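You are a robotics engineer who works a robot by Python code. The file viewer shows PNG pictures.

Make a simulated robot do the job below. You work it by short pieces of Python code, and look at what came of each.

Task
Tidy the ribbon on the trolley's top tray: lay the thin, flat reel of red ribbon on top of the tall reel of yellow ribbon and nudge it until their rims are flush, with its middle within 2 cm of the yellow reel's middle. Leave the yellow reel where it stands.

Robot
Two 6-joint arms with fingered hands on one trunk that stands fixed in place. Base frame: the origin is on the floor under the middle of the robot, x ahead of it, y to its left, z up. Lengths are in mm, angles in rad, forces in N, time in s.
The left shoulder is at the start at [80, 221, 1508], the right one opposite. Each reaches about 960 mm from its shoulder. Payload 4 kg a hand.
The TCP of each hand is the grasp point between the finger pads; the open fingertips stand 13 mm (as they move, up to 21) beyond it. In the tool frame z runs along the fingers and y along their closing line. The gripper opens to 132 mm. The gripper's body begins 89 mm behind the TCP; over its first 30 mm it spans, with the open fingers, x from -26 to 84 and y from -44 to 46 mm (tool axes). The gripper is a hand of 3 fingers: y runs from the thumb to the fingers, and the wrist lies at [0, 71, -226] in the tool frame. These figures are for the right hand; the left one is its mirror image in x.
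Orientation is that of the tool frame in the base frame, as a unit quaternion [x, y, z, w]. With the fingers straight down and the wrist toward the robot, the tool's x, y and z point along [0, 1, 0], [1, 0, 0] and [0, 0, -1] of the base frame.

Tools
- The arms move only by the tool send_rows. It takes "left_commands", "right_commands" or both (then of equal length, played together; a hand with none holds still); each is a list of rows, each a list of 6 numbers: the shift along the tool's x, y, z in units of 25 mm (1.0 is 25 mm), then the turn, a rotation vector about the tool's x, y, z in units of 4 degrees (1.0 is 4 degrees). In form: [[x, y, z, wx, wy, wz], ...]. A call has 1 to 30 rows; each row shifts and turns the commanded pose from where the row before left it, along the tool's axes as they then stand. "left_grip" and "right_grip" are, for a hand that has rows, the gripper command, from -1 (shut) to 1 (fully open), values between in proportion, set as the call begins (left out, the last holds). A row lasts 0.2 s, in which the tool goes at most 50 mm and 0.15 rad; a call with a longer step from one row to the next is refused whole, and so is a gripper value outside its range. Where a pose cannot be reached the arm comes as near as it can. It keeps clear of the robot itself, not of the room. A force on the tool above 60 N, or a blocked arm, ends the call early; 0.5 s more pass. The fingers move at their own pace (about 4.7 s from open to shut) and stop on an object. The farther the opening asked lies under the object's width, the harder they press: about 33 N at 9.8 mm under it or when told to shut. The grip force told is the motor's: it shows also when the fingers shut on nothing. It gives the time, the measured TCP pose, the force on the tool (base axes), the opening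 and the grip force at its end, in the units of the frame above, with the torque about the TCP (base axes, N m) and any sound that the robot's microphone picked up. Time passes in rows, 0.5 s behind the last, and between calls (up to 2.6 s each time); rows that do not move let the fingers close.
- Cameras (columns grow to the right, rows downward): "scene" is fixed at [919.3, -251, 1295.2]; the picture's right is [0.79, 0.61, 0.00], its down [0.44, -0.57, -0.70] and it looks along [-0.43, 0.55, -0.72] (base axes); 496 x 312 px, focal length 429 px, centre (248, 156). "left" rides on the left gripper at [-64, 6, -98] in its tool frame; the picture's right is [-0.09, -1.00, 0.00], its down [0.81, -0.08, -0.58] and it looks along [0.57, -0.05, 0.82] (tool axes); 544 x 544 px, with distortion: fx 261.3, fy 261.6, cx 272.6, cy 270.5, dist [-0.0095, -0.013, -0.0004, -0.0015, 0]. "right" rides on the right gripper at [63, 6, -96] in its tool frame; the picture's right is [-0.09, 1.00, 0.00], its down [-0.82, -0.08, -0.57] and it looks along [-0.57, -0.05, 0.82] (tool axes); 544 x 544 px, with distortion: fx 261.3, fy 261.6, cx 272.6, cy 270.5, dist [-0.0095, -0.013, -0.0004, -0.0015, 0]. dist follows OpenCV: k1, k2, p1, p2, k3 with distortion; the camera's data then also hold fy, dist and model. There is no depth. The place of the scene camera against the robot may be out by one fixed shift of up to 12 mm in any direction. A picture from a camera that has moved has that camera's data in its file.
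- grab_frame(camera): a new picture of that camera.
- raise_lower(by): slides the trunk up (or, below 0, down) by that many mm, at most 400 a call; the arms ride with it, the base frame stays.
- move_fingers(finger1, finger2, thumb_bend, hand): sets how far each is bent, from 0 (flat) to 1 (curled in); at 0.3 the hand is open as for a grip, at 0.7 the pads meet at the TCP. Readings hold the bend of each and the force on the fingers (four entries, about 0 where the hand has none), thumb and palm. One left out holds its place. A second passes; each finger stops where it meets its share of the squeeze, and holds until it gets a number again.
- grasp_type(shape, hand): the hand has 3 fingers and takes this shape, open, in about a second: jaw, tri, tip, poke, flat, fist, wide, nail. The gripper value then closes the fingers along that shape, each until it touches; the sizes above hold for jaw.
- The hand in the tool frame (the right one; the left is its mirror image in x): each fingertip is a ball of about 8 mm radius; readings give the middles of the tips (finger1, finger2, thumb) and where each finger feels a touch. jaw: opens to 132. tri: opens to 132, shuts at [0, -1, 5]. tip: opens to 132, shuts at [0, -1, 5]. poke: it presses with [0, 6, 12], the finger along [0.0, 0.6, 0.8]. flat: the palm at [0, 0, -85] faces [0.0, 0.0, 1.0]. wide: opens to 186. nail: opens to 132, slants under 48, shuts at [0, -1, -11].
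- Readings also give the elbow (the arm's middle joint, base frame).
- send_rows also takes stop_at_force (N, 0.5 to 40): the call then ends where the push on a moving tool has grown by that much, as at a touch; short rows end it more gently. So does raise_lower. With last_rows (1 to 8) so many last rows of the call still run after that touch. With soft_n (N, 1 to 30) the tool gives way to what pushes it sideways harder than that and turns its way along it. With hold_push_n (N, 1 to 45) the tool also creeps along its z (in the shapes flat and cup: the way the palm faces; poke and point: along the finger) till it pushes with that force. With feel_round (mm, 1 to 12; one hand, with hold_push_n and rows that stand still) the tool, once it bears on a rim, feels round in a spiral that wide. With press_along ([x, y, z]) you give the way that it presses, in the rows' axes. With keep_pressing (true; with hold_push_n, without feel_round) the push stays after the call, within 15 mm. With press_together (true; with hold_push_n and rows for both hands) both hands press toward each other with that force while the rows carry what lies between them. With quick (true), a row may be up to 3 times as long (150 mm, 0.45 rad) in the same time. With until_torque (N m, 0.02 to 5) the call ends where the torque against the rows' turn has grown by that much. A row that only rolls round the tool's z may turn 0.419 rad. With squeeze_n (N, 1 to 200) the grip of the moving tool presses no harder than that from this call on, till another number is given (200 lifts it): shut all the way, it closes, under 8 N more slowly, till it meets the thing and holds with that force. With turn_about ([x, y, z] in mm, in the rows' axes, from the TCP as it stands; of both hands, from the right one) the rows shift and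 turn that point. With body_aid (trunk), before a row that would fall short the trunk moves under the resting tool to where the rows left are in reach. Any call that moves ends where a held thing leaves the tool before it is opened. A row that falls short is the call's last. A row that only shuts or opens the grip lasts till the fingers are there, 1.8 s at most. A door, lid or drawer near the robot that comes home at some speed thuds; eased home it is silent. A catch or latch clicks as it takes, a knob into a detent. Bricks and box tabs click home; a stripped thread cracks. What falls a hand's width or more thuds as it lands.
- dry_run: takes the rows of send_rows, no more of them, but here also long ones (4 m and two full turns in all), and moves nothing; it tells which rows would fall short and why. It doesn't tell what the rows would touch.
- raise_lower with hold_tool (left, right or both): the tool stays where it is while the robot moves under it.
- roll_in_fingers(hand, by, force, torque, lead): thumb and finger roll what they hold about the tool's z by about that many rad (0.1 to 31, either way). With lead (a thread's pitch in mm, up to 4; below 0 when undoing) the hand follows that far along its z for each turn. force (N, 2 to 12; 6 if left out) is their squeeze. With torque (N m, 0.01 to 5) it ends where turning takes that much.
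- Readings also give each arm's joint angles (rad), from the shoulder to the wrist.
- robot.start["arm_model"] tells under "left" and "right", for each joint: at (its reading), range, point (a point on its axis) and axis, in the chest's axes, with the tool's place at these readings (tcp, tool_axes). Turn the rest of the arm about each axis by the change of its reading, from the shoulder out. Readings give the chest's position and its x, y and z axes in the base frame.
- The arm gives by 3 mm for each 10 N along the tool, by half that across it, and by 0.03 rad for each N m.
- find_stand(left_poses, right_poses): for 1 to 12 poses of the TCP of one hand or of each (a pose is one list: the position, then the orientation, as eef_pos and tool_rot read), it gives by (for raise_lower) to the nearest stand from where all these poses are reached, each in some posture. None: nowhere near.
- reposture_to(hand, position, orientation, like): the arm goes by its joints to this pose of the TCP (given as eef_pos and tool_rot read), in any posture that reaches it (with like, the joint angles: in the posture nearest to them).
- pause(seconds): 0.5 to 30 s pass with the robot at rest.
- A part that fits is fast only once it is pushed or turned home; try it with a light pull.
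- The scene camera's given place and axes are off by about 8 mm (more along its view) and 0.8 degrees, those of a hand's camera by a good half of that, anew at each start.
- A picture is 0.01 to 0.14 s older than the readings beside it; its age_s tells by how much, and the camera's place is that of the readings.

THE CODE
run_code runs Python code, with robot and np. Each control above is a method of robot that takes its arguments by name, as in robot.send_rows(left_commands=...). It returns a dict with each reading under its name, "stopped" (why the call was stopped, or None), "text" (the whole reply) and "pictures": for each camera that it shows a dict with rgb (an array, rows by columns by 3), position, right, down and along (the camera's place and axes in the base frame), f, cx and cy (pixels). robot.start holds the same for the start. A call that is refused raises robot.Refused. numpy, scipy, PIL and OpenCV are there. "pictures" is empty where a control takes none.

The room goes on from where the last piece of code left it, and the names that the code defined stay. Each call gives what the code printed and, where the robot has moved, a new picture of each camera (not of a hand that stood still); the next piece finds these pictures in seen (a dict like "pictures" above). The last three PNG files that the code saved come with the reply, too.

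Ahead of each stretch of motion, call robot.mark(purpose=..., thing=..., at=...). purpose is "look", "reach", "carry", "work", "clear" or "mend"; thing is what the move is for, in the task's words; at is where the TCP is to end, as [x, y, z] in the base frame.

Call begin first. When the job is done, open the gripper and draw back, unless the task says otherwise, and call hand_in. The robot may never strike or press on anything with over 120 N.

Request:
begin()

```text
The code runs in /workdir/runs/start0.
time_s: 0.0
left_eef_pos: [385.8, 402.4, 793.2]
left_tool_rot: [0.708, 0.707, -0.002, 0.0]
left_contact_force: [-0.5, -0.8, -0.1]
left_torque: [-0.02, 0.01, 0.02]
left_gripper_width: 131.9
left_grasp_force: 0.1
left_shape: jaw
left_bend: [0.3, 0.3, 0.3]
left_finger forces: [0.0, 0.0, 0.0, 0.1, 0.0, 0.0]
left_fingertips: [[-13.1, 74.4, 5.4], [11.1, 73.9, 5.2], [0.3, -75.0, 3.1]]
left_joint angles: [0.45, 0.152, 0.0, 1.166, -0.305, -1.946, -0.469]
left_elbow: [164.3, 261.0, 1143.3]
right_eef_pos: [416.4, 0.6, 827.4]
right_tool_rot: [0.707, 0.707, -0.001, 0.001]
right_contact_force: [-0.1, 0.5, -0.5]
right_torque: [0.0, 0.02, 0.01]
right_gripper_width: 132.0
right_grasp_force: 0.0
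right_shape: jaw
right_bend: [0.3, 0.3, 0.3]
right_finger forces: [0.0, 0.1, 0.0, 0.0, 0.1, 0.0]
right_fingertips: [[12.4, 74.2, 5.0], [-12.4, 74.2, 5.3], [-0.1, -75.0, 4.2]]
right_joint angles: [-0.501, 0.258, 0.0, 1.126, 0.346, -1.993, 0.545]
right_elbow: [193.7, -155.4, 1153.7]
trunk travel left (down, up): [-760.0, 80.0]
chest position: [2.4, 2.4, 1508.5]
chest axes: [[1.0, -0.0002, -0.0021], [0.0002, 1.0, -0.0009], [0.0021, 0.0009, 1.0]]
at 0 s; pictures: scene, right, left
```

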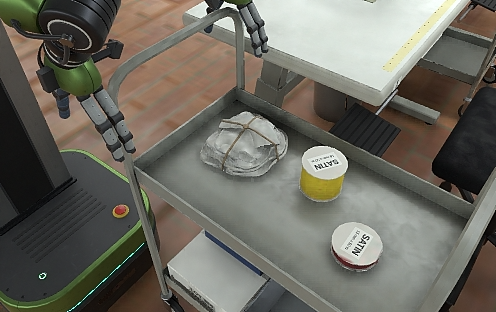

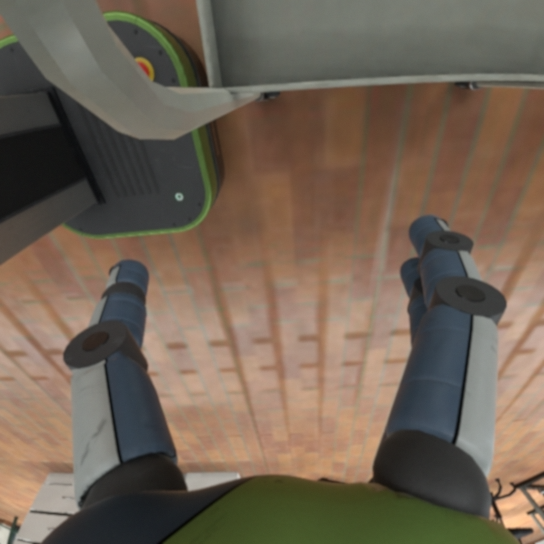

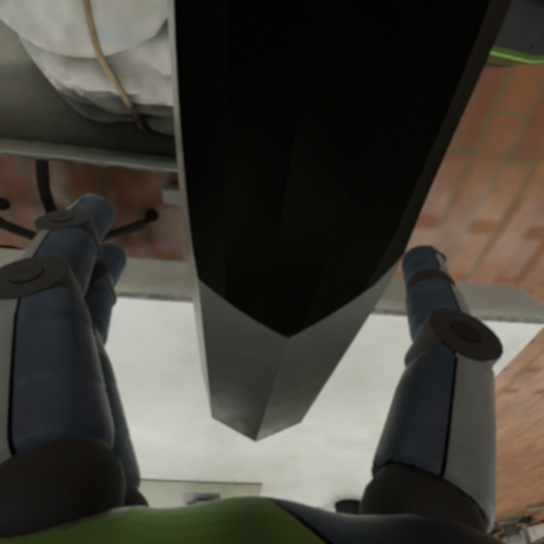

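```python
import numpy as np, cv2
from PIL import Image
s=robot.start
print(s.keys())
for k,v in s.items():
    if k not in('pictures','text'): print(k,v)
for c,p in s['pictures'].items():
    print(c,{k:v for k,v in p.items() if k!='rgb'})
im=Image.fromarray(s['pictures']['scene']['rgb'])
im.resize((496*3,312*3),Image.LANCZOS).save('scene3.png')
im.crop((280,130,410,290)).resize((130*7,160*7),Image.BICUBIC).save('crop.png')
```

```text
dict_keys(['stopped', 'text', 'time_s', 'left_eef_pos', 'left_tool_rot', 'left_contact_force', 'left_torque', 'left_gripper_width', 'left_grasp_force', 'left_shape', 'left_bend', 'left_finger forces', 'left_fingertips', 'left_joint angles', 'left_elbow', 'right_eef_pos', 'right_tool_rot', 'right_contact_force', 'right_torque', 'right_gripper_width', 'right_grasp_force', 'right_shape', 'right_bend', 'right_finger forces', 'right_fingertips', 'right_joint angles', 'right_elbow', 'trunk travel left (down, up)', 'chest position', 'chest axes', 'pictures', 'arm_model'])
stopped None
time_s 0.0
left_eef_pos [385.8, 402.4, 793.2]
left_tool_rot [0.708, 0.707, -0.002, 0.0]
left_contact_force [-0.5, -0.8, -0.1]
left_torque [-0.02, 0.01, 0.02]
left_gripper_width 131.9
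left_grasp_force 0.1
left_shape jaw
left_bend [0.3, 0.3, 0.3]
left_finger forces [0.0, 0.0, 0.0, 0.1, 0.0, 0.0]
left_fingertips [[-13.1, 74.4, 5.4], [11.1, 73.9, 5.2], [0.3, -75.0, 3.1]]
left_joint angles [0.45, 0.152, 0.0, 1.166, -0.305, -1.946, -0.469]
left_elbow [164.3, 261.0, 1143.3]
right_eef_pos [416.4, 0.6, 827.4]
right_tool_rot [0.707, 0.707, -0.001, 0.001]
right_contact_force [-0.1, 0.5, -0.5]
right_torque [0.0, 0.02, 0.01]
right_gripper_width 132.0
right_grasp_force 0.0
right_shape jaw
right_bend [0.3, 0.3, 0.3]
right_finger forces [0.0, 0.1, 0.0, 0.0, 0.1, 0.0]
right_fingertips [[12.4, 74.2, 5.0], [-12.4, 74.2, 5.3], [-0.1, -75.0, 4.2]]
right_joint angles [-0.501, 0.258, 0.0, 1.126, 0.346, -1.993, 0.545]
right_elbow [193.7, -155.4, 1153.7]
trunk travel left (down, up) [-760.0, 80.0]
chest position [2.4, 2.4, 1508.5]
chest axes [[1.0, -0.0002, -0.0021], [0.0002, 1.0, -0.0009], [0.0021, 0.0009, 1.0]]
arm_model {'left': {'at': [0.4496, 0.15149, 0.0, 1.16518, -0.30473, -1.94657, -0.46932], 'range': [[-1.8675, 1.8675], [-1.15192, 2.16421], [0.0, 0.0], [0.03491, 2.56563], [-2.86234, 2.86234], [-2.00713, 2.00713], [-3.00197, 3.00197]], 'point': [[76.6, 219.3, 104.1], [76.9, 219.4, 0.5], [92.4, 226.9, -110.7], [162.4, 260.7, -364.2], [249.3, 302.6, -428.2], [452.2, 400.5, -486.2], [407.4, 400.6, -539.9]], 'axis': [[-0.0021, -0.0009, 1.0], [0.4346, -0.9006, 0.0001], [0.0, 0.0, 0.0], [0.4346, -0.9006, 0.0001], [-0.8722, -0.4209, 0.249], [0.3473, -0.8916, -0.2905], [0.6404, -0.0008, 0.768]], 'slides': [False, False, False, False, False, False, False], 'tcp': [382.2, 400.7, -712.0], 'tool_axes': [[0.0001, 1.0, 0.0009], [1.0, -0.0001, 0.003], [0.003, 0.0009, -1.0]]}, 'right': {'at': [-0.50143, 0.25813, 0.0, 1.12539, 0.34523, -1.99352, 0.54454], 'range': [[-1.8675, 1.8675],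 [-1.15192, 2.16421], [0.0, 0.0], [0.03491, 2.56563], [-2.86234, 2.86234], [-2.00713, 2.00713], [-3.00197, 3.00197]], 'point': [[76.6, -222.4, 103.7], [76.9, -222.3, 0.1], [102.3, -208.3, -108.6], [193.7, -158.3, -352.5], [281.9, -109.9, -409.9], [482.4, -0.1, -452.7], [437.5, 0.0, -506.5]], 'axis': [[0.0021, 0.0009, -1.0], [0.4807, -0.8769, 0.0002], [0.0, 0.0, 0.0], [0.4807, -0.8769, 0.0002], [0.8619, 0.4725, -0.1839], [0.3978, -0.8551, -0.3325], [-0.6403, 0.0008, -0.7681]], 'slides': [False, False, False, False, False, False, False], 'tcp': [412.4, 0.2, -678.5], 'tool_axes': [[0.0001, 1.0, 0.0009], [1.0, -0.0001, 0.0032], [0.0032, 0.0009, -1.0]]}}
scene {'position': array([ 919.3, -251. , 1295.2]), 'right': array([0.7911, 0.6117, 0.    ]), 'down': array([ 0.439 , -0.5678, -0.6963]), 'along': array([-0.4259,  0.5509, -0.7178]), 'f': 428.6, 'cx': 248.0, 'cy': 156.0, 'age_s': 0.107}
right {'position': array([422.4,  64.7, 922.2]), 'right': array([ 0.9958, -0.0919, -0.0015]), 'down': array([-0.0744, -0.8153,  0.5743]), 'along': array([-0.0541, -0.5717, -0.8187]), 'f': 261.3, 'cx': 272.6, 'cy': 270.5, 'fy': 261.6, 'dist': array([-0.0095, -0.013 , -0.0004, -0.0015,  0.    ]), 'model': 'radial', 'age_s': 0.097}
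left {'position': array([390.7, 340.1, 891.7]), 'right': array([-9.957e-01, -9.190e-02, -8.000e-04]), 'down': array([-0.0756,  0.815 ,  0.5745]), 'along': array([-0.0521,  0.5722, -0.8185]), 'f': 261.3, 'cx': 272.6, 'cy': 270.5, 'fy': 261.6, 'dist': array([-0.0095, -0.013 , -0.0004, -0.0015,  0.    ]), 'model': 'radial', 'age_s': 0.105}
at 0 s; pictures: scene3.png, crop.png
```

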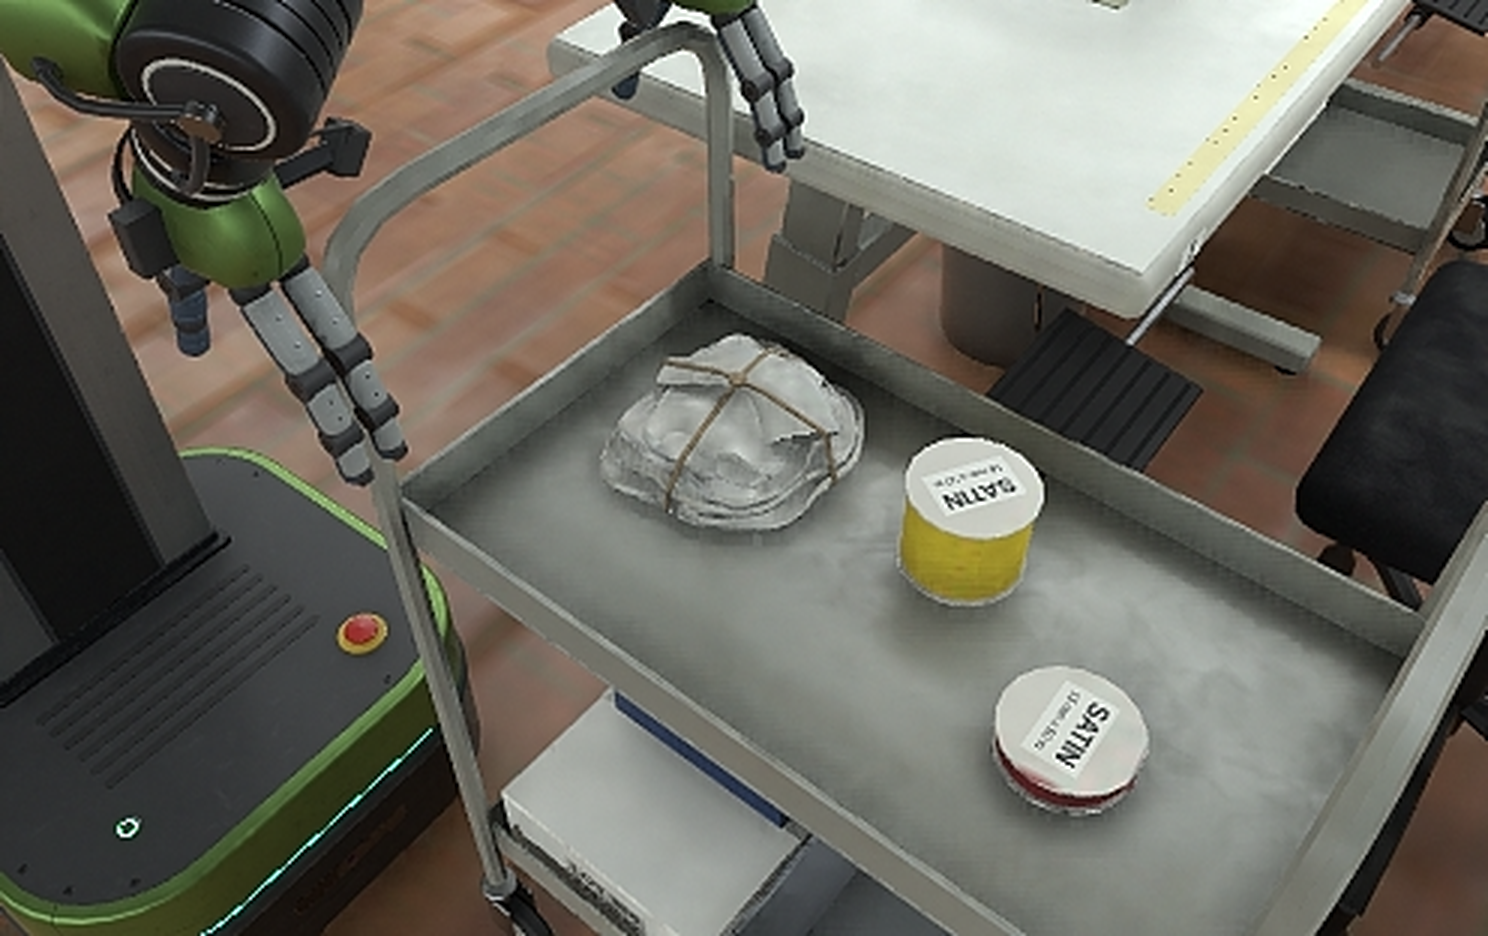

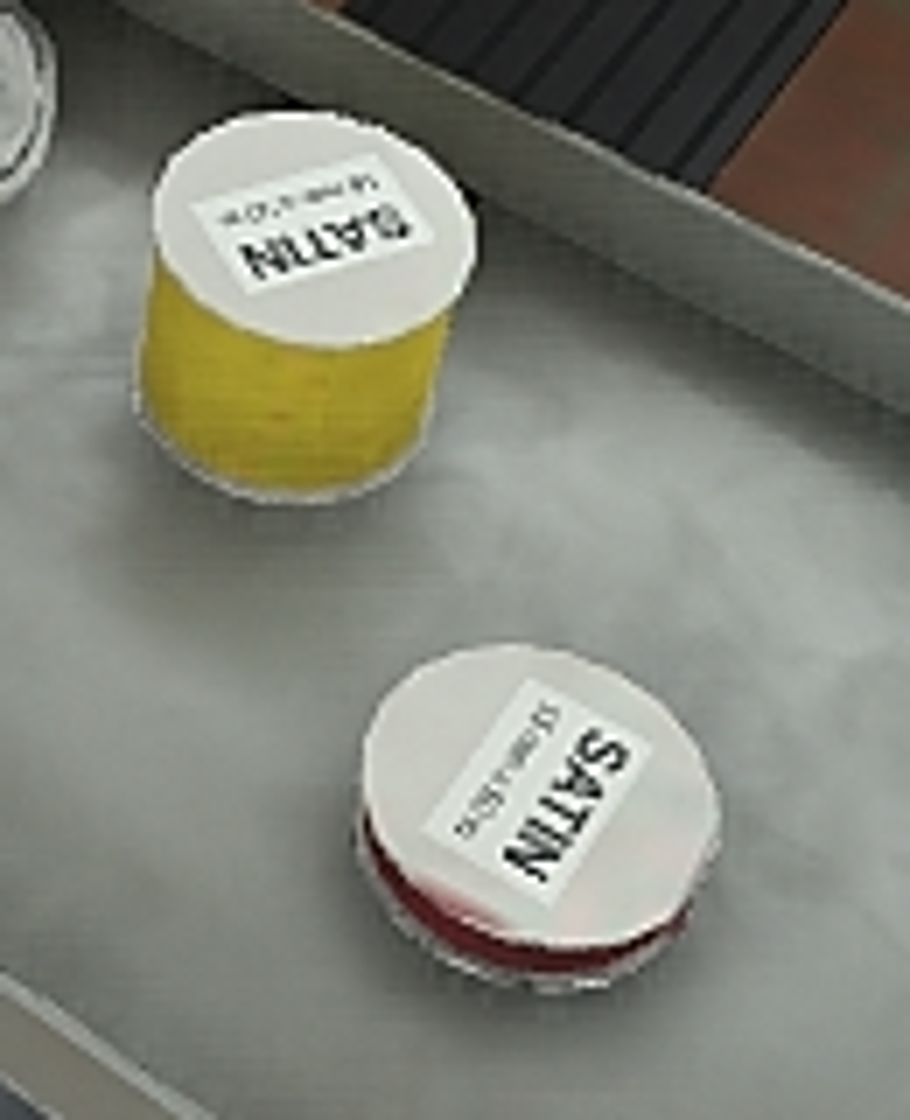

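```python
from scipy.spatial.transform import Rotation as Rot
from scipy.optimize import least_squares
def grab(c,n=4):
    ps=[robot.grab_frame(camera=c)['pictures'][c] for _ in range(n)]
    p=dict(ps[-1]); p['rgb']=np.mean([q['rgb'].astype(float) for q in ps],0).round().astype(np.uint8); return p
def ray(p,u,v):
    if 'dist' in p:
        K=np.array([[p['f'],0,p['cx']],[0,p['fy'],p['cy']],[0,0,1]])
        x,y=cv2.undistortPoints(np.array([[[u,v]]],float),K,np.array(p['dist']))[0,0]
    else: x,y=(u-p['cx'])/p['f'],(v-p['cy'])/p['f']
    d=np.array(p['along'])+x*np.array(p['right'])+y*np.array(p['down']); return d/np.linalg.norm(d)
def onz(p,u,v,z):
    d=ray(p,u,v); o=np.array(p['position']); return o+d*(z-o[2])/d[2]
def proj(p,X):
    X=np.atleast_2d(X)-np.array(p['position'])
    c=np.stack([X@p['right'],X@p['down'],X@p['along']],1)
    K=np.array([[p['f'],0,p['cx']],[0,p.get('fy',p['f']),p['cy']],[0,0,1]])
    return cv2.projectPoints(c,np.zeros(3),np.zeros(3),K,np.array(p.get('dist',np.zeros(5))))[0][:,0]
def tri(obs):
    A=np.zeros((3,3));b=np.zeros(3)
    for p,u,v in obs:
        d=ray(p,u,v);M=np.eye(3)-np.outer(d,d);A+=M;b+=M@p['position']
    X=np.linalg.solve(A,b)
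    return X,[np.round(proj(p,X)[0]-(u,v),1) for p,u,v in obs]
S0=grab('scene',8);R0=grab('right');L0=grab('left')
Image.fromarray(R0['rgb']).crop((0,0,544,200)).resize((544*3,600),Image.BICUBIC).save('r.png')
Image.fromarray(L0['rgb']).resize((1088,1088),Image.BICUBIC).save('l.png')
Image.fromarray(S0['rgb']).crop((80,0,300,312)).resize((220*4,312*4),Image.BICUBIC).save('s.png')
print(tri([(S0,134,163),(R0,211,88)]))
```

```text
(array([375.14905219,  72.46543912, 667.46408882]), [array([-1.9,  0.2]), array([ 2. , -4.7])])
at 0 s; pictures: r.png, l.png, s.png
```

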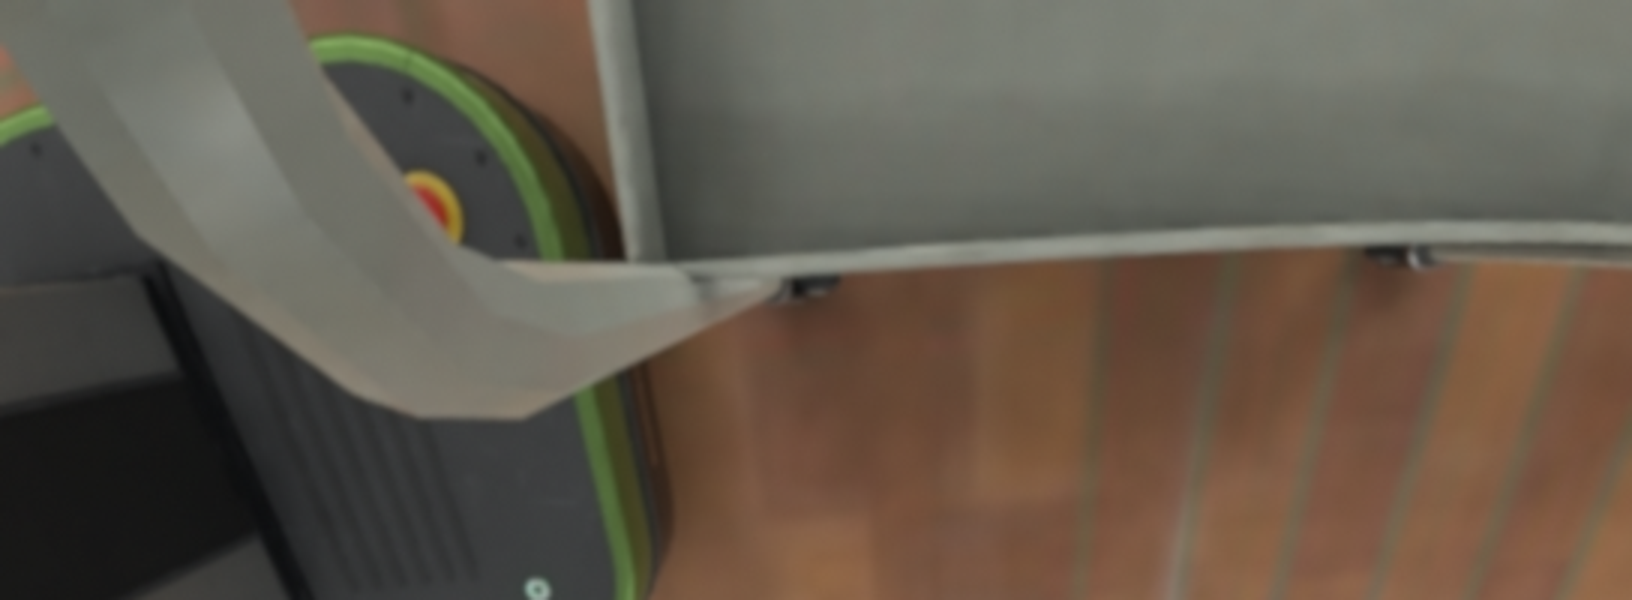

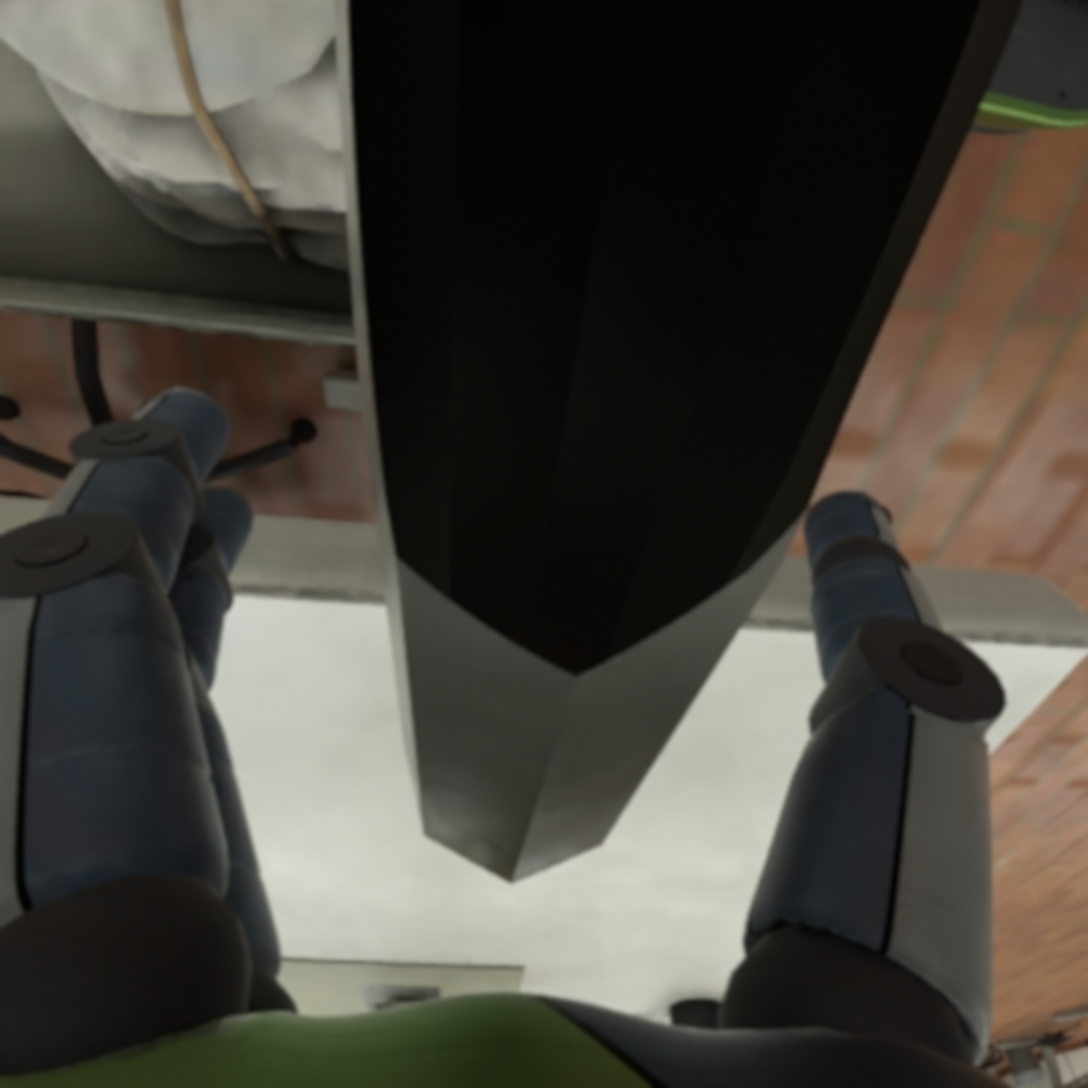

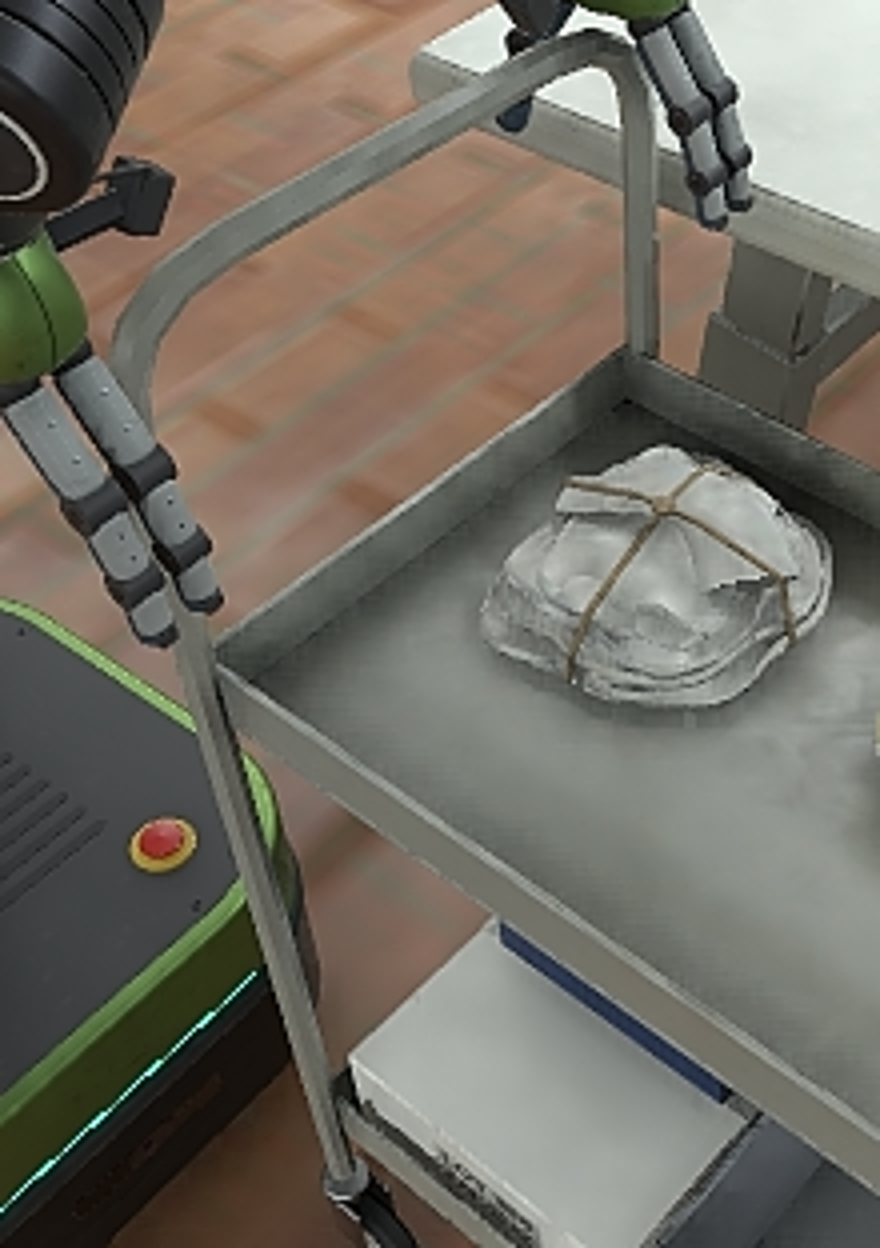

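```python
np.set_printoptions(precision=1,suppress=True)
def tips(r,h):
    R=Rot.from_quat(r[h+'_tool_rot']); return np.array(r[h+'_eef_pos'])+R.apply(r[h+'_fingertips'])
for h in('right','left'):
    print(h,tips(s,h),proj(S0,tips(s,h)))
print(proj(R0,tips(s,'right')))
print('obs right', (80+200/4-.5,592/4-.5),(80+155/4-.5,626/4-.5),(194/3-.5,341/3-.5))
print('obs left', (80+712/4-.5,213/4-.5),(80+738/4-.5,197/4-.5),(80+513/4-.5,117/4-.5))
for z in (655,667,680):
    print(z,[onz(S0,*q,z) for q in [(134,163),(237,87),(473,207),(333,311)]])
    print('  R',[onz(R0,*q,z) for q in [(211,88),(543,76),(203,0)]])
    print('  L',[onz(L0,*q,z) for q in [(0,150),(175,167)]])
for z in (610,625,640): print(z,'floor corner',onz(S0,236.5,100,z),'red',onz(S0,357,244,z+16),'yel',onz(S0,320.5,184.5,z))
for z in (860,880,900): print(z,[onz(S0,*q,z) for q in [(135,62),(218,14)]])
```

```text
right [[490.6  13.  822.4]
 [490.6 -11.8 822.1]
 [341.4   0.5 823.2]] [[133.9 150.3]
 [121.6 159.5]
 [ 68.3 115.8]]
left [[460.2 389.2 787.6]
 [459.7 413.4 787.8]
 [310.8 402.8 790.3]] [[261.3  56.6]
 [267.8  51.5]
 [212.4  30.8]]
[[447.5 221.7]
 [432.1 270.1]
 [113.4 273.7]]
obs right (129.5, 147.5) (118.25, 156.0) (64.16666666666667, 113.16666666666667)
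obs left (257.5, 52.75) (264.0, 48.75) (207.75, 28.75)
655 [array([366.9,  81.7, 655. ]), array([373. , 411.3, 655. ]), array([952.6, 392.2, 655. ]), array([846.5,  57.3, 655. ])]
  R [array([370.5,  69.8, 655. ]), array([654.9,  59.3, 655. ]), array([376.4, 124.7, 655. ])]
  L [array([620.1, 401.4, 655. ]), array([470. , 404.2, 655. ])]
667 [array([377.3,  75.5, 667. ]), array([383.2, 398.9, 667. ]), array([952. , 380.2, 667. ]), array([847.9,  51.5, 667. ])]
  R [array([372.8,  69.5, 667. ]), array([644.4,  59.6, 667. ]), array([378.5, 122. , 667. ])]
  L [array([608.5, 398.3, 667. ]), array([465.9, 401. , 667. ])]
680 [array([388.5,  68.7, 680. ]), array([394.3, 385.4, 680. ]), array([951.3, 367.1, 680. ]), array([849.3,  45.2, 680. ])]
  R [array([375.3,  69.3, 680. ]), array([633.1,  59.8, 680. ]), array([380.7, 119.1, 680. ])]
  L [array([595.9, 395. , 680. ]), array([461.6, 397.5, 680. ])]
610 floor corner [367.8 414.4 610. ] red [814.7 207.6 626. ] yel [683.6 301.9 610. ]
625 floor corner [379.9 399.8 625. ] red [817.  197.3 641. ] yel [688.7 289.8 625. ]
640 floor corner [392.  385.2 640. ] red [819.4 187.  656. ] yel [693.9 277.7 640. ]
860 [array([356.5, 145. , 860. ]), array([359.4, 371. , 860. ])]
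880 [array([382.4, 126.8, 880. ]), array([385.1, 342.4, 880. ])]
900 [array([408.2, 108.6, 900. ]), array([410.8, 313.8, 900. ])]
at 0 s; pictures: none, as the robot has not moved
```

```python
def corr(p,x):
    q=dict(p);R=Rot.from_rotvec(x[:3])
    for k in('right','down','along'): q[k]=R.apply(p[k])
    q['position']=np.array(p['position'])+x[3:6]; return q
P3=np.vstack([tips(s,'right'),tips(s,'left')])
U=np.array([(129.5,147.5),(118.25,156),(64.2,113.2),(257.5,52.75),(264,48.75),(207.75,28.75)])
def f(x):
    q=corr(S0,x)
    X=x[6:9]
    return np.r_[(proj(q,P3)-U).ravel()/.7,x[:3]/np.radians(.6),x[3:6]/7,(proj(q,X)[0]-(133.5,163))/1.,(proj(R0,X)[0]-(210,88))/3]
sol=least_squares(f,np.r_[np.zeros(6),375,72,667]);print(np.degrees(sol.x[:3]).round(2).tolist(),sol.x[3:],sol.fun)
SC=corr(S0,sol.x[:6]);sx=sol.x[:6].copy()
from scipy.ndimage import map_coordinates
def edgepts(p,c,r0,r1,angs,chan=None):
    im=p['rgb'].astype(float); g=im.min(2) if chan is None else chan
    out=[]
    for a in angs:
        rr=np.arange(r0,r1,.1);u=c[0]+rr*np.cos(a);v=c[1]+rr*np.sin(a)*c[2]
        I=map_coordinates(g,[v,u],order=3);d=np.gradient(I);i=np.argmin(d);out.append((u[i],v[i]))
    return np.array(out)
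angs=np.linspace(0,2*np.pi,60,endpoint=False)
Er=edgepts(S0,(356.8,243.3,.85),21,29,angs);Ey=edgepts(S0,(324.6,162.3,.73),19,27,angs)
def fitc(p,E,z):
    X=np.array([onz(p,u,v,z) for u,v in E])[:,:2]
    r=least_squares(lambda c:np.linalg.norm(X-c[:2],axis=1)-c[2],[*X.mean(0),40],loss='soft_l1',f_scale=.5);return r.x,np.median(abs(r.fun))
for z in(630,645,660):print('red',z,fitc(SC,Er,z))
for z in(675,690,705):print('yel',z,fitc(SC,Ey,z))
def show(p,box,k,pts=[],name='o.png'):
    im=np.array(Image.fromarray(p['rgb']).crop(box).resize(((box[2]-box[0])*k,(box[3]-box[1])*k),Image.BICUBIC))
    cols=[(0,255,0),(0,120,255),(255,0,255),(0,255,255),(255,0,0),(255,128,0)]
    for j,E in enumerate(pts):
        for u,v in E: cv2.circle(im,(int(round((u+.5-box[0])*k)),int(round((v+.5-box[1])*k))),1,cols[j%6],-1)
    Image.fromarray(im).save(name)
def circ(c,z,n=60):
    a=np.linspace(0,2*np.pi,n,endpoint=False);return np.stack([c[0]+c[2]*np.cos(a),c[1]+c[2]*np.sin(a),z+0*a],1)
cr=fitc(SC,Er,645)[0];cy=fitc(SC,Ey,690)[0]
show(S0,(280,130,410,290),7,[Er,Ey,proj(SC,circ(cr,627)),proj(SC,circ(cy,627))])
print([onz(SC,*q,sol.x[8]) for q in [(133.5,163),(236.5,87),(473,207),(333,311)]])
for z in (610,625,640): print(z,'floor corner',onz(SC,236.3,100,z))
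for z in (860,880,900): print(z,[onz(SC,*q,z) for q in [(135,62),(218,14),(490,195),(430,305)]])
```

```text
[-0.27, 0.21, -0.41] [  7.8  -1.   -2.6 375.2  74.4 658. ] [ 1.  -0.6 -0.5  0.4  0.6  0.5 -0.2  0.9 -0.2 -0.7  1.1 -0.8 -0.4  0.3
 -0.7  1.1 -0.1 -0.4 -2.5  0.5  1.6 -2.5]
red 630 (array([822.3, 200.8,  45.1]), np.float64(0.2513934318945452))
red 645 (array([824.7, 190.5,  44.1]), np.float64(0.24663981372087562))
red 660 (array([827. , 180.3,  43.1]), np.float64(0.2418679122687557))
yel 675 (array([692.1, 299.6,  45.4]), np.float64(0.2819433632972306))
yel 690 (array([697.8, 286.2,  44.3]), np.float64(0.275346554727232))
yel 705 (array([703.5, 272.8,  43.2]), np.float64(0.2687399721948971))
[array([378.4,  78.4, 658. ]), array([387.9, 403.6, 658. ]), array([962.2, 379.4, 658. ]), array([854.9,  50.6, 658. ])]
610 floor corner [380.5 410.2 610. ]
625 floor corner [392.5 395.7 625. ]
640 floor corner [404.5 381.1 640. ]
860 [array([368.7, 143.8, 860. ]), array([374.5, 367. , 860. ]), array([962.3, 211.1, 860. ]), array([955.6,  21.3, 860. ])]
880 [array([394.5, 125.5, 880. ]), array([400.1, 338.4, 880. ]), array([960.7, 189.7, 880. ]), array([954.3,   8.7, 880. ])]
900 [array([420.3, 107.2, 900. ]), array([425.6, 309.8, 900. ]), array([959. , 168.2, 900. ]), array([953. ,  -3.9, 900. ])]
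at 0 s; pictures: o.png
```

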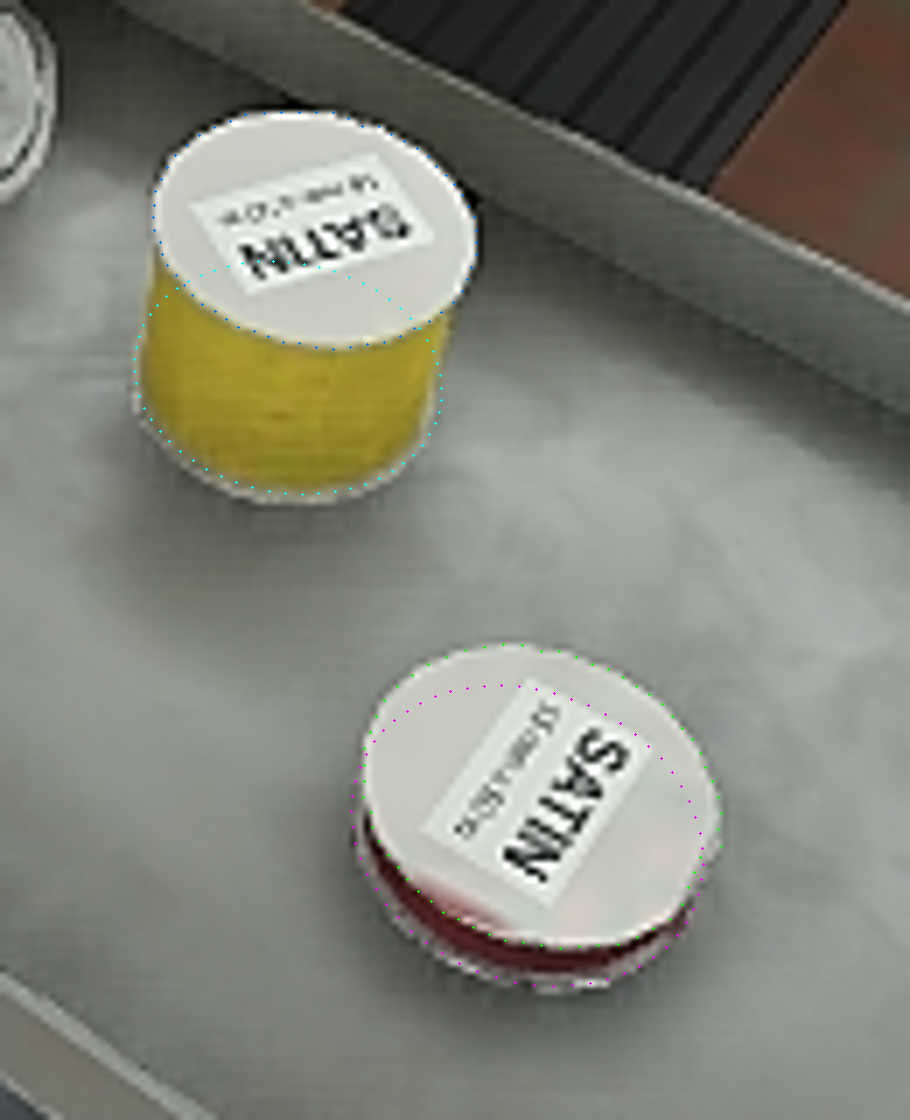

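```python
AM=s['arm_model'];CH=np.array(s['chest position']);CA=np.array(s['chest axes']).T
def fk(h,q,dz=0):
    m=AM[h];R=np.eye(3);t=np.zeros(3);pts=[]
    for i in range(7):
        p=np.array(m['point'][i]);a=np.array(m['axis'][i]);pts.append(R@p+t)
        if i==2: continue
        Ri=Rot.from_rotvec(a/np.linalg.norm(a)*(q[i]-m['at'][i])).as_matrix()
        t=t+R@(p-Ri@p);R=R@Ri
    T=R@m['tcp']+t;Rt=R@np.array(m['tool_axes']).T
    o=CH+[0,0,dz]
    return CA@T+o,CA@Rt,np.array(pts)@CA.T+o
IDX=[0,1,3,4,5,6]
def ik(h,P,R,dz,q0=None):
    m=AM[h];q0=np.array(m['at'] if q0 is None else q0,float);rg=np.array(m['range'])[IDX]
    def f(x):
        q=np.zeros(7);q[IDX]=x;T,Rt,_=fk(h,q,dz)
        return np.r_[T-P,300*Rot.from_matrix(Rt@R.T).as_rotvec()]
    r=least_squares(f,np.clip(q0[IDX],rg[:,0]+1e-3,rg[:,1]-1e-3),bounds=(rg[:,0],rg[:,1]),max_nfev=60)
    q=np.zeros(7);q[IDX]=r.x;return q,np.linalg.norm(r.fun)
RD=np.array([[0,1,0],[1,0,0],[0,0,-1.]]).T
def ori(yaw,tilt=0,tdir=0):
    # fingers lean by tilt toward heading tdir
    ax=np.array([np.sin(np.radians(tdir)),-np.cos(np.radians(tdir)),0])
    return Rot.from_rotvec(ax*np.radians(tilt)).as_matrix()@Rot.from_euler('z',yaw,degrees=True).as_matrix()@RD
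def seg(a,b,n=20): return np.linspace(a,b,n)
def handle(a,b):
    a=np.array(a,float);b=np.array(b,float);u=(b-a)/np.linalg.norm(b-a)
    k=[[*a,600],[*a,830],[*(a+u*14),863],[*(a+u*48),877],[*(b-u*48),877],[*(b-u*14),863],[*b,830],[*b,600]]
    return np.vstack([seg(k[i],k[i+1],25) for i in range(7)])
HN=handle((376,70),(390,405));HF=handle((950,45),(964,380))
from scipy.spatial.distance import cdist
def clear(h,q,dz):
    T,R,p=fk(h,q,dz)
    A=np.vstack([seg(p[1],p[3]),seg(p[3],p[4]),seg(p[4],p[5]),seg(p[5],p[6]),seg(p[6],T+R@[0,0,-89])])
    return cdist(A,HN).min(),cdist(A,HF).min()
np.set_printoptions(precision=2,suppress=True,linewidth=200)
for h in('left','right'):
  for yaw in(-150,-120,-90,-60,0,60,90,120,150):
    for tilt in(0,10,20,30):
      for dz in range(-200,-700,-25):
        R=ori(yaw,tilt,0 if h=='left' else 29)
        W=np.array([824,193,634])+R@[0,71,-226]
        sh=fk(h,AM[h]['at'],dz)[2][1]
        if np.linalg.norm(W-sh)>712: continue
        q,e=ik(h,np.array([824,193,634]),R,dz,[0,.9,0,.3,0,-1,-np.radians(yaw)*(-1 if h=='left' else 1)])
        print(h,yaw,tilt,dz,q,round(e,1),np.round(clear(h,q,dz)));break
```

```text
left -150 0 -475 [-0.09  1.04  0.    0.59 -0.44 -1.07 -2.42] 0.0 [ 18. 169.]
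left -150 10 -375 [-0.1   0.88  0.    0.57 -0.59 -0.77 -2.2 ] 0.0 [ 47. 199.]
left -150 20 -325 [-0.1   0.78  0.    0.55 -0.87 -0.55 -1.87] 0.0 [ 48. 215.]
left -150 30 -300 [-0.11  0.71  0.    0.52 -1.36 -0.44 -1.34] 0.0 [ 37. 226.]
left -120 10 -450 [-0.13  0.99  0.    0.59 -0.72 -1.2  -1.77] 0.0 [ 21. 189.]
left -120 20 -375 [-0.14  0.85  0.    0.6  -0.86 -0.99 -1.52] 0.0 [ 34. 215.]
left -120 30 -350 [-0.15  0.72  0.    0.7  -1.01 -0.87 -1.3 ] 0.0 [  9. 226.]
left -90 20 -450 [-0.15  0.98  0.    0.6  -0.75 -1.41 -1.23] 0.0 [ 18. 206.]
left -90 30 -375 [-0.16  0.85  0.    0.59 -0.84 -1.2  -0.99] 0.0 [ 34. 226.]
left -60 20 -575 [-0.13  1.2   0.    0.55 -0.6  -1.83 -0.95] 0.0 [ 28. 174.]
left -60 30 -425 [-0.13  0.96  0.    0.57 -0.6  -1.51 -0.72] 0.0 [ 32. 214.]
left 0 30 -500 [-0.04  1.09  0.    0.59  0.01 -1.85  0.04] 0.0 [ 12. 184.]
left 60 20 -550 [ 0.05  1.15  0.    0.58  0.6  -1.77  1.01] 0.0 [ 18. 180.]
left 60 30 -425 [ 0.05  0.92  0.    0.64  0.6  -1.49  0.81] 0.0 [ 20. 219.]
left 90 10 -575 [ 0.06  1.2   0.    0.55  0.71 -1.61  1.53] 0.0 [ 28. 175.]
left 90 20 -425 [ 0.06  0.96  0.    0.57  0.75 -1.31  1.26] 0.0 [ 33. 208.]
left 90 30 -375 [ 0.07  0.81  0.    0.67  0.82 -1.15  1.09] 0.0 [ 19. 226.]
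left 120 0 -600 [ 0.05  1.25  0.    0.53  0.61 -1.44  2.07] 0.0 [ 37. 162.]
left 120 10 -425 [ 0.05  0.98  0.    0.55  0.71 -1.1   1.8 ] 0.0 [ 39. 191.]
left 120 20 -375 [ 0.05  0.81  0.    0.67  0.81 -0.94  1.62] 0.0 [ 21. 215.]
left 120 30 -325 [ 0.05  0.73  0.    0.6   1.05 -0.75  1.27] 0.0 [ 31. 226.]
left 150 0 -450 [ 0.01  1.03  0.    0.53  0.4  -0.98  2.48] 0.0 [ 37. 170.]
left 150 10 -375 [ 0.01  0.86  0.    0.61  0.51 -0.74  2.33] 0.0 [ 39. 200.]
left 150 20 -325 [ 0.01  0.75  0.    0.6   0.76 -0.5   2.02] 0.0 [ 41. 215.]
left 150 30 -300 [ 0.01  0.68  0.    0.57  1.28 -0.35  1.45] 0.0 [ 29. 226.]
right -150 20 -625 [-0.49  1.47  0.    0.03  0.12 -0.47  3.  ] 12.2 [122. 196.]
right -150 30 -500 [-0.5   1.01  0.    0.52  0.13 -0.32  3.  ] 6.2 [114. 205.]
right -120 30 -525 [-0.45  1.05  0.    0.54  0.75 -0.58  2.03] 0.0 [131. 208.]
right -90 30 -675 [-0.42  1.29  0.    0.53  0.77 -1.09  1.71] 0.0 [144. 208.]
right 150 30 -650 [-0.59  1.25  0.    0.54 -0.78 -1.05 -1.72] 0.0 [ 75. 208.]
at 0 s; pictures: none, as the robot has not moved
```

```python
print('estop',tri([(SC,120.3,210.3),(R0,143,68)]))
print('base led',tri([(SC,42,275.5),(R0,179,196)]))
print('caster',tri([(SC,166,296),(R0,261,96)]))
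print('table corner',tri([(SC,183.5,13),(L0,543,322)]))
print('string',tri([(SC,258,116),(L0,128,105)]))
for z in (720,750,780):
    print(z,'table',[onz(SC,*q,z).round() for q in [(183.5,13),(380,91),(203,0),(370,2)]],[onz(L0,*q,z).round() for q in [(543,322),(120,297),(261,483),(345,500),(497,372)]])
for z in (230,260,290):
    print(z,'base',[onz(R0,*q,z).round() for q in [(75,236),(180,230),(213,190),(190,60),(130,15)]])
# post edges in the right picture
for q,z in [((165,86),780),((165,86),830),((175,139),830),((140,138),830),((205,124),750),((225,113),660),((212,88),660)]: print(q,z,onz(R0,*q,z))
show(R0,(0,0,300,200),4,[proj(R0,HN[(HN[:,1]<110)]),proj(R0,seg([376,70,100],[376,70,600]))],'r.png')
show(S0,(0,0,496,312),3,[proj(SC,HN),proj(SC,HF),proj(SC,seg([376,70,100],[376,70,600]))],'s.png')
```

```text
estop (array([173.49, 120.2 , 289.94]), [array([ 1. , -0.1]), array([-0.5,  1.4])])
base led (array([ 162.98, -139.36,  275.34]), [array([1.3, 0.2]), array([-0.8,  0.9])])
caster (array([391.11,  51.61, 130.35]), [array([-0.1,  0. ]), array([ 0.1, -0.2])])
table corner (array([169.04, 465.03, 756.01]), [array([0.2, 0.5]), array([1.4, 1.3])])
string (array([495.56, 355.44, 657.1 ]), [array([ 2.5, -1.1]), array([ 4.7, -6.9])])
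720 table [array([116., 515., 720.]), array([699., 515., 720.]), array([108., 605., 720.]), array([497., 879., 720.])] [array([113., 497., 720.]), array([509., 500., 720.]), array([356., 960., 720.]), array([ 163., 1060.,  720.]), array([112., 577., 720.])]
750 table [array([158., 475., 750.]), array([711., 475., 750.]), array([151., 560., 750.]), array([520., 819., 750.])] [array([162., 469., 750.]), array([488., 472., 750.]), array([362., 852., 750.]), array([203., 935., 750.]), array([161., 536., 750.])]
780 table [array([201., 435., 780.]), array([723., 435., 780.]), array([194., 515., 780.]), array([542., 760., 780.])] [array([210., 442., 780.]), array([468., 444., 780.]), array([368., 743., 780.]), array([243., 809., 780.]), array([209., 494., 780.])]
230 base [array([-199., -240.,  230.]), array([ 121., -250.,  230.]), array([ 243., -144.,  230.]), array([255., 130., 230.]), array([155., 215., 230.])]
260 base [array([-172., -227.,  260.]), array([ 134., -237.,  260.]), array([ 251., -135.,  260.]), array([262., 128., 260.]), array([167., 208., 260.])]
290 base [array([-145., -214.,  290.]), array([ 147., -223.,  290.]), array([ 258., -126.,  290.]), array([269., 125., 290.]), array([179., 202., 290.])]
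(165, 86) 780 [374.37  70.2  780.  ]
(165, 86) 830 [391.26  68.26 830.  ]
(175, 139) 830 [389.99  54.23 830.  ]
(140, 138) 830 [378.89  55.62 830.  ]
(205, 124) 750 [381.6   51.21 750.  ]
(225, 113) 660 [379.49  50.8  660.  ]
(212, 88) 660 [372.25  69.59 660.  ]
at 0 s; pictures: r.png, s.png
```

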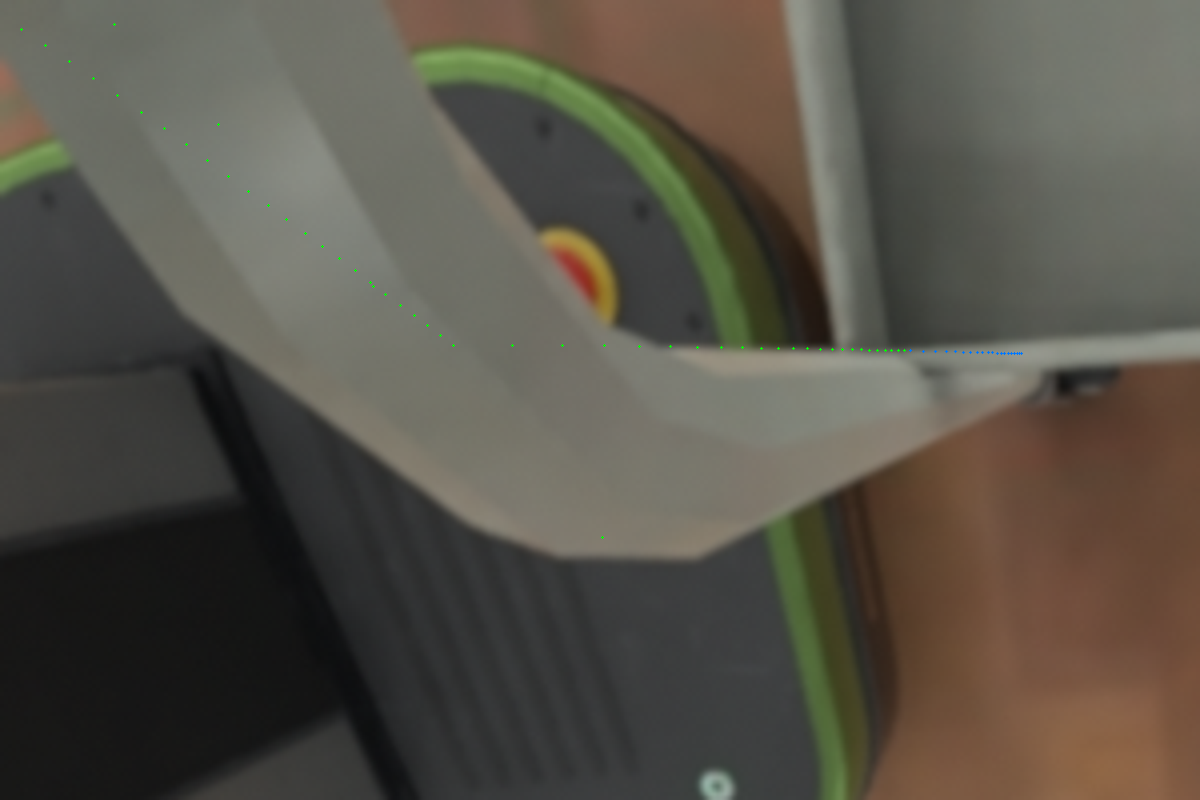

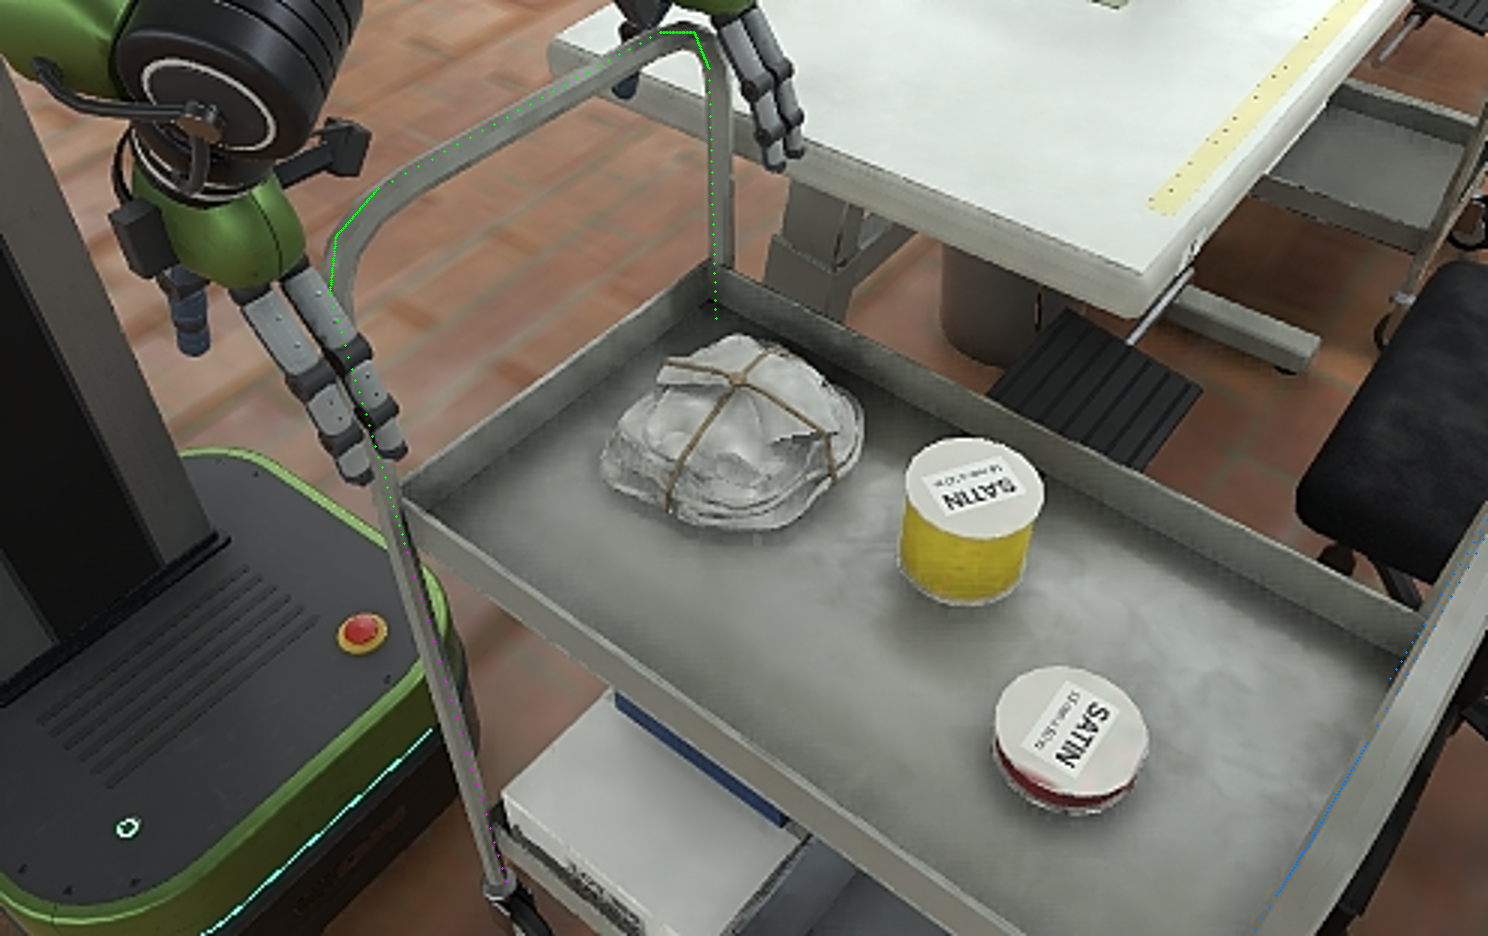

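```python
def handle(a,b,top=868):
    a=np.array(a,float);b=np.array(b,float);u=(b-a)/np.linalg.norm(b-a)
    k=[[*a,100],[*a,top-48],[*(a+u*14),top-14],[*(a+u*48),top],[*(b-u*48),top],[*(b-u*14),top-14],[*b,top-48],[*b,100]]
    return np.vstack([seg(k[i],k[i+1],60 if i in(0,3,6) else 10) for i in range(7)])
HN=handle((379,61),(391,412));HF=handle((952,42),(966,392))
def oriy(yaw,t,tx=0): return Rot.from_euler('z',yaw,degrees=True).as_matrix()@RD@Rot.from_euler('x',tx,degrees=True).as_matrix()@Rot.from_euler('y',t,degrees=True).as_matrix()
G=np.array([824,193,631.])
def pose(G,R): return G-R@[0,0,12]
for yaw,t in[(170,0),(145,10),(138,15),(130,20),(123,25),(-150,-10),(-135,-20)]:
    R=oriy(yaw,t);P=pose(G,R);W=P+R@[0,71,-226]
    r=robot.find_stand(left_poses=[[*P,*Rot.from_matrix(R).as_quat()]])
    print(yaw,t,W,r['text'])
    if r.get('by') is not None: print(ik('left',P,R,r['by'],[0,.9,0,.5,0,-1,np.radians(yaw)]))
for yaw,t in[(-100,-35),(-80,-35),(-100,-40)]:
    R=oriy(yaw,t);P=pose(G,R);W=P+R@[0,71,-226]
    r=robot.find_stand(right_poses=[[*P,*Rot.from_matrix(R).as_quat()]])
    print(yaw,t,W,r['text'])
    if r.get('by') is not None: print(ik('right',P,R,r['by'],[-.5,.9,0,.5,0.5,-1,1.7]))
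show(S0,(0,0,150,170),7,[proj(SC,np.vstack([seg(*fk('right',AM['right']['at'])[2][[4,5]]),seg(*fk('right',AM['right']['at'])[2][[5,6]])]))],'s.png')
```

```text
170 0 [754.08 205.33 869.  ] by: -600.0
(array([-0.02,  1.07,  0.  ,  0.92,  0.1 , -1.3 ,  3.  ]), np.float64(3.4824382895168085e-09))
145 10 [789.55 267.58 865.38] by: None
138 15 [812.45 286.29 860.89] by: None
130 20 [840.72 299.71 854.65] by: None
123 25 [869.69 307.33 846.7 ] by: None
-150 -10 [783.18 121.71 865.38] by: None
-135 -20 [831.35  85.24 854.65] by: None
-100 -35 [946.11  99.37 825.96] by: None
-80 -35 [970.77 146.78 825.96] by: None
-100 -40 [962.33  96.51 813.32] by: None
at 0 s; pictures: scene, s.png
```

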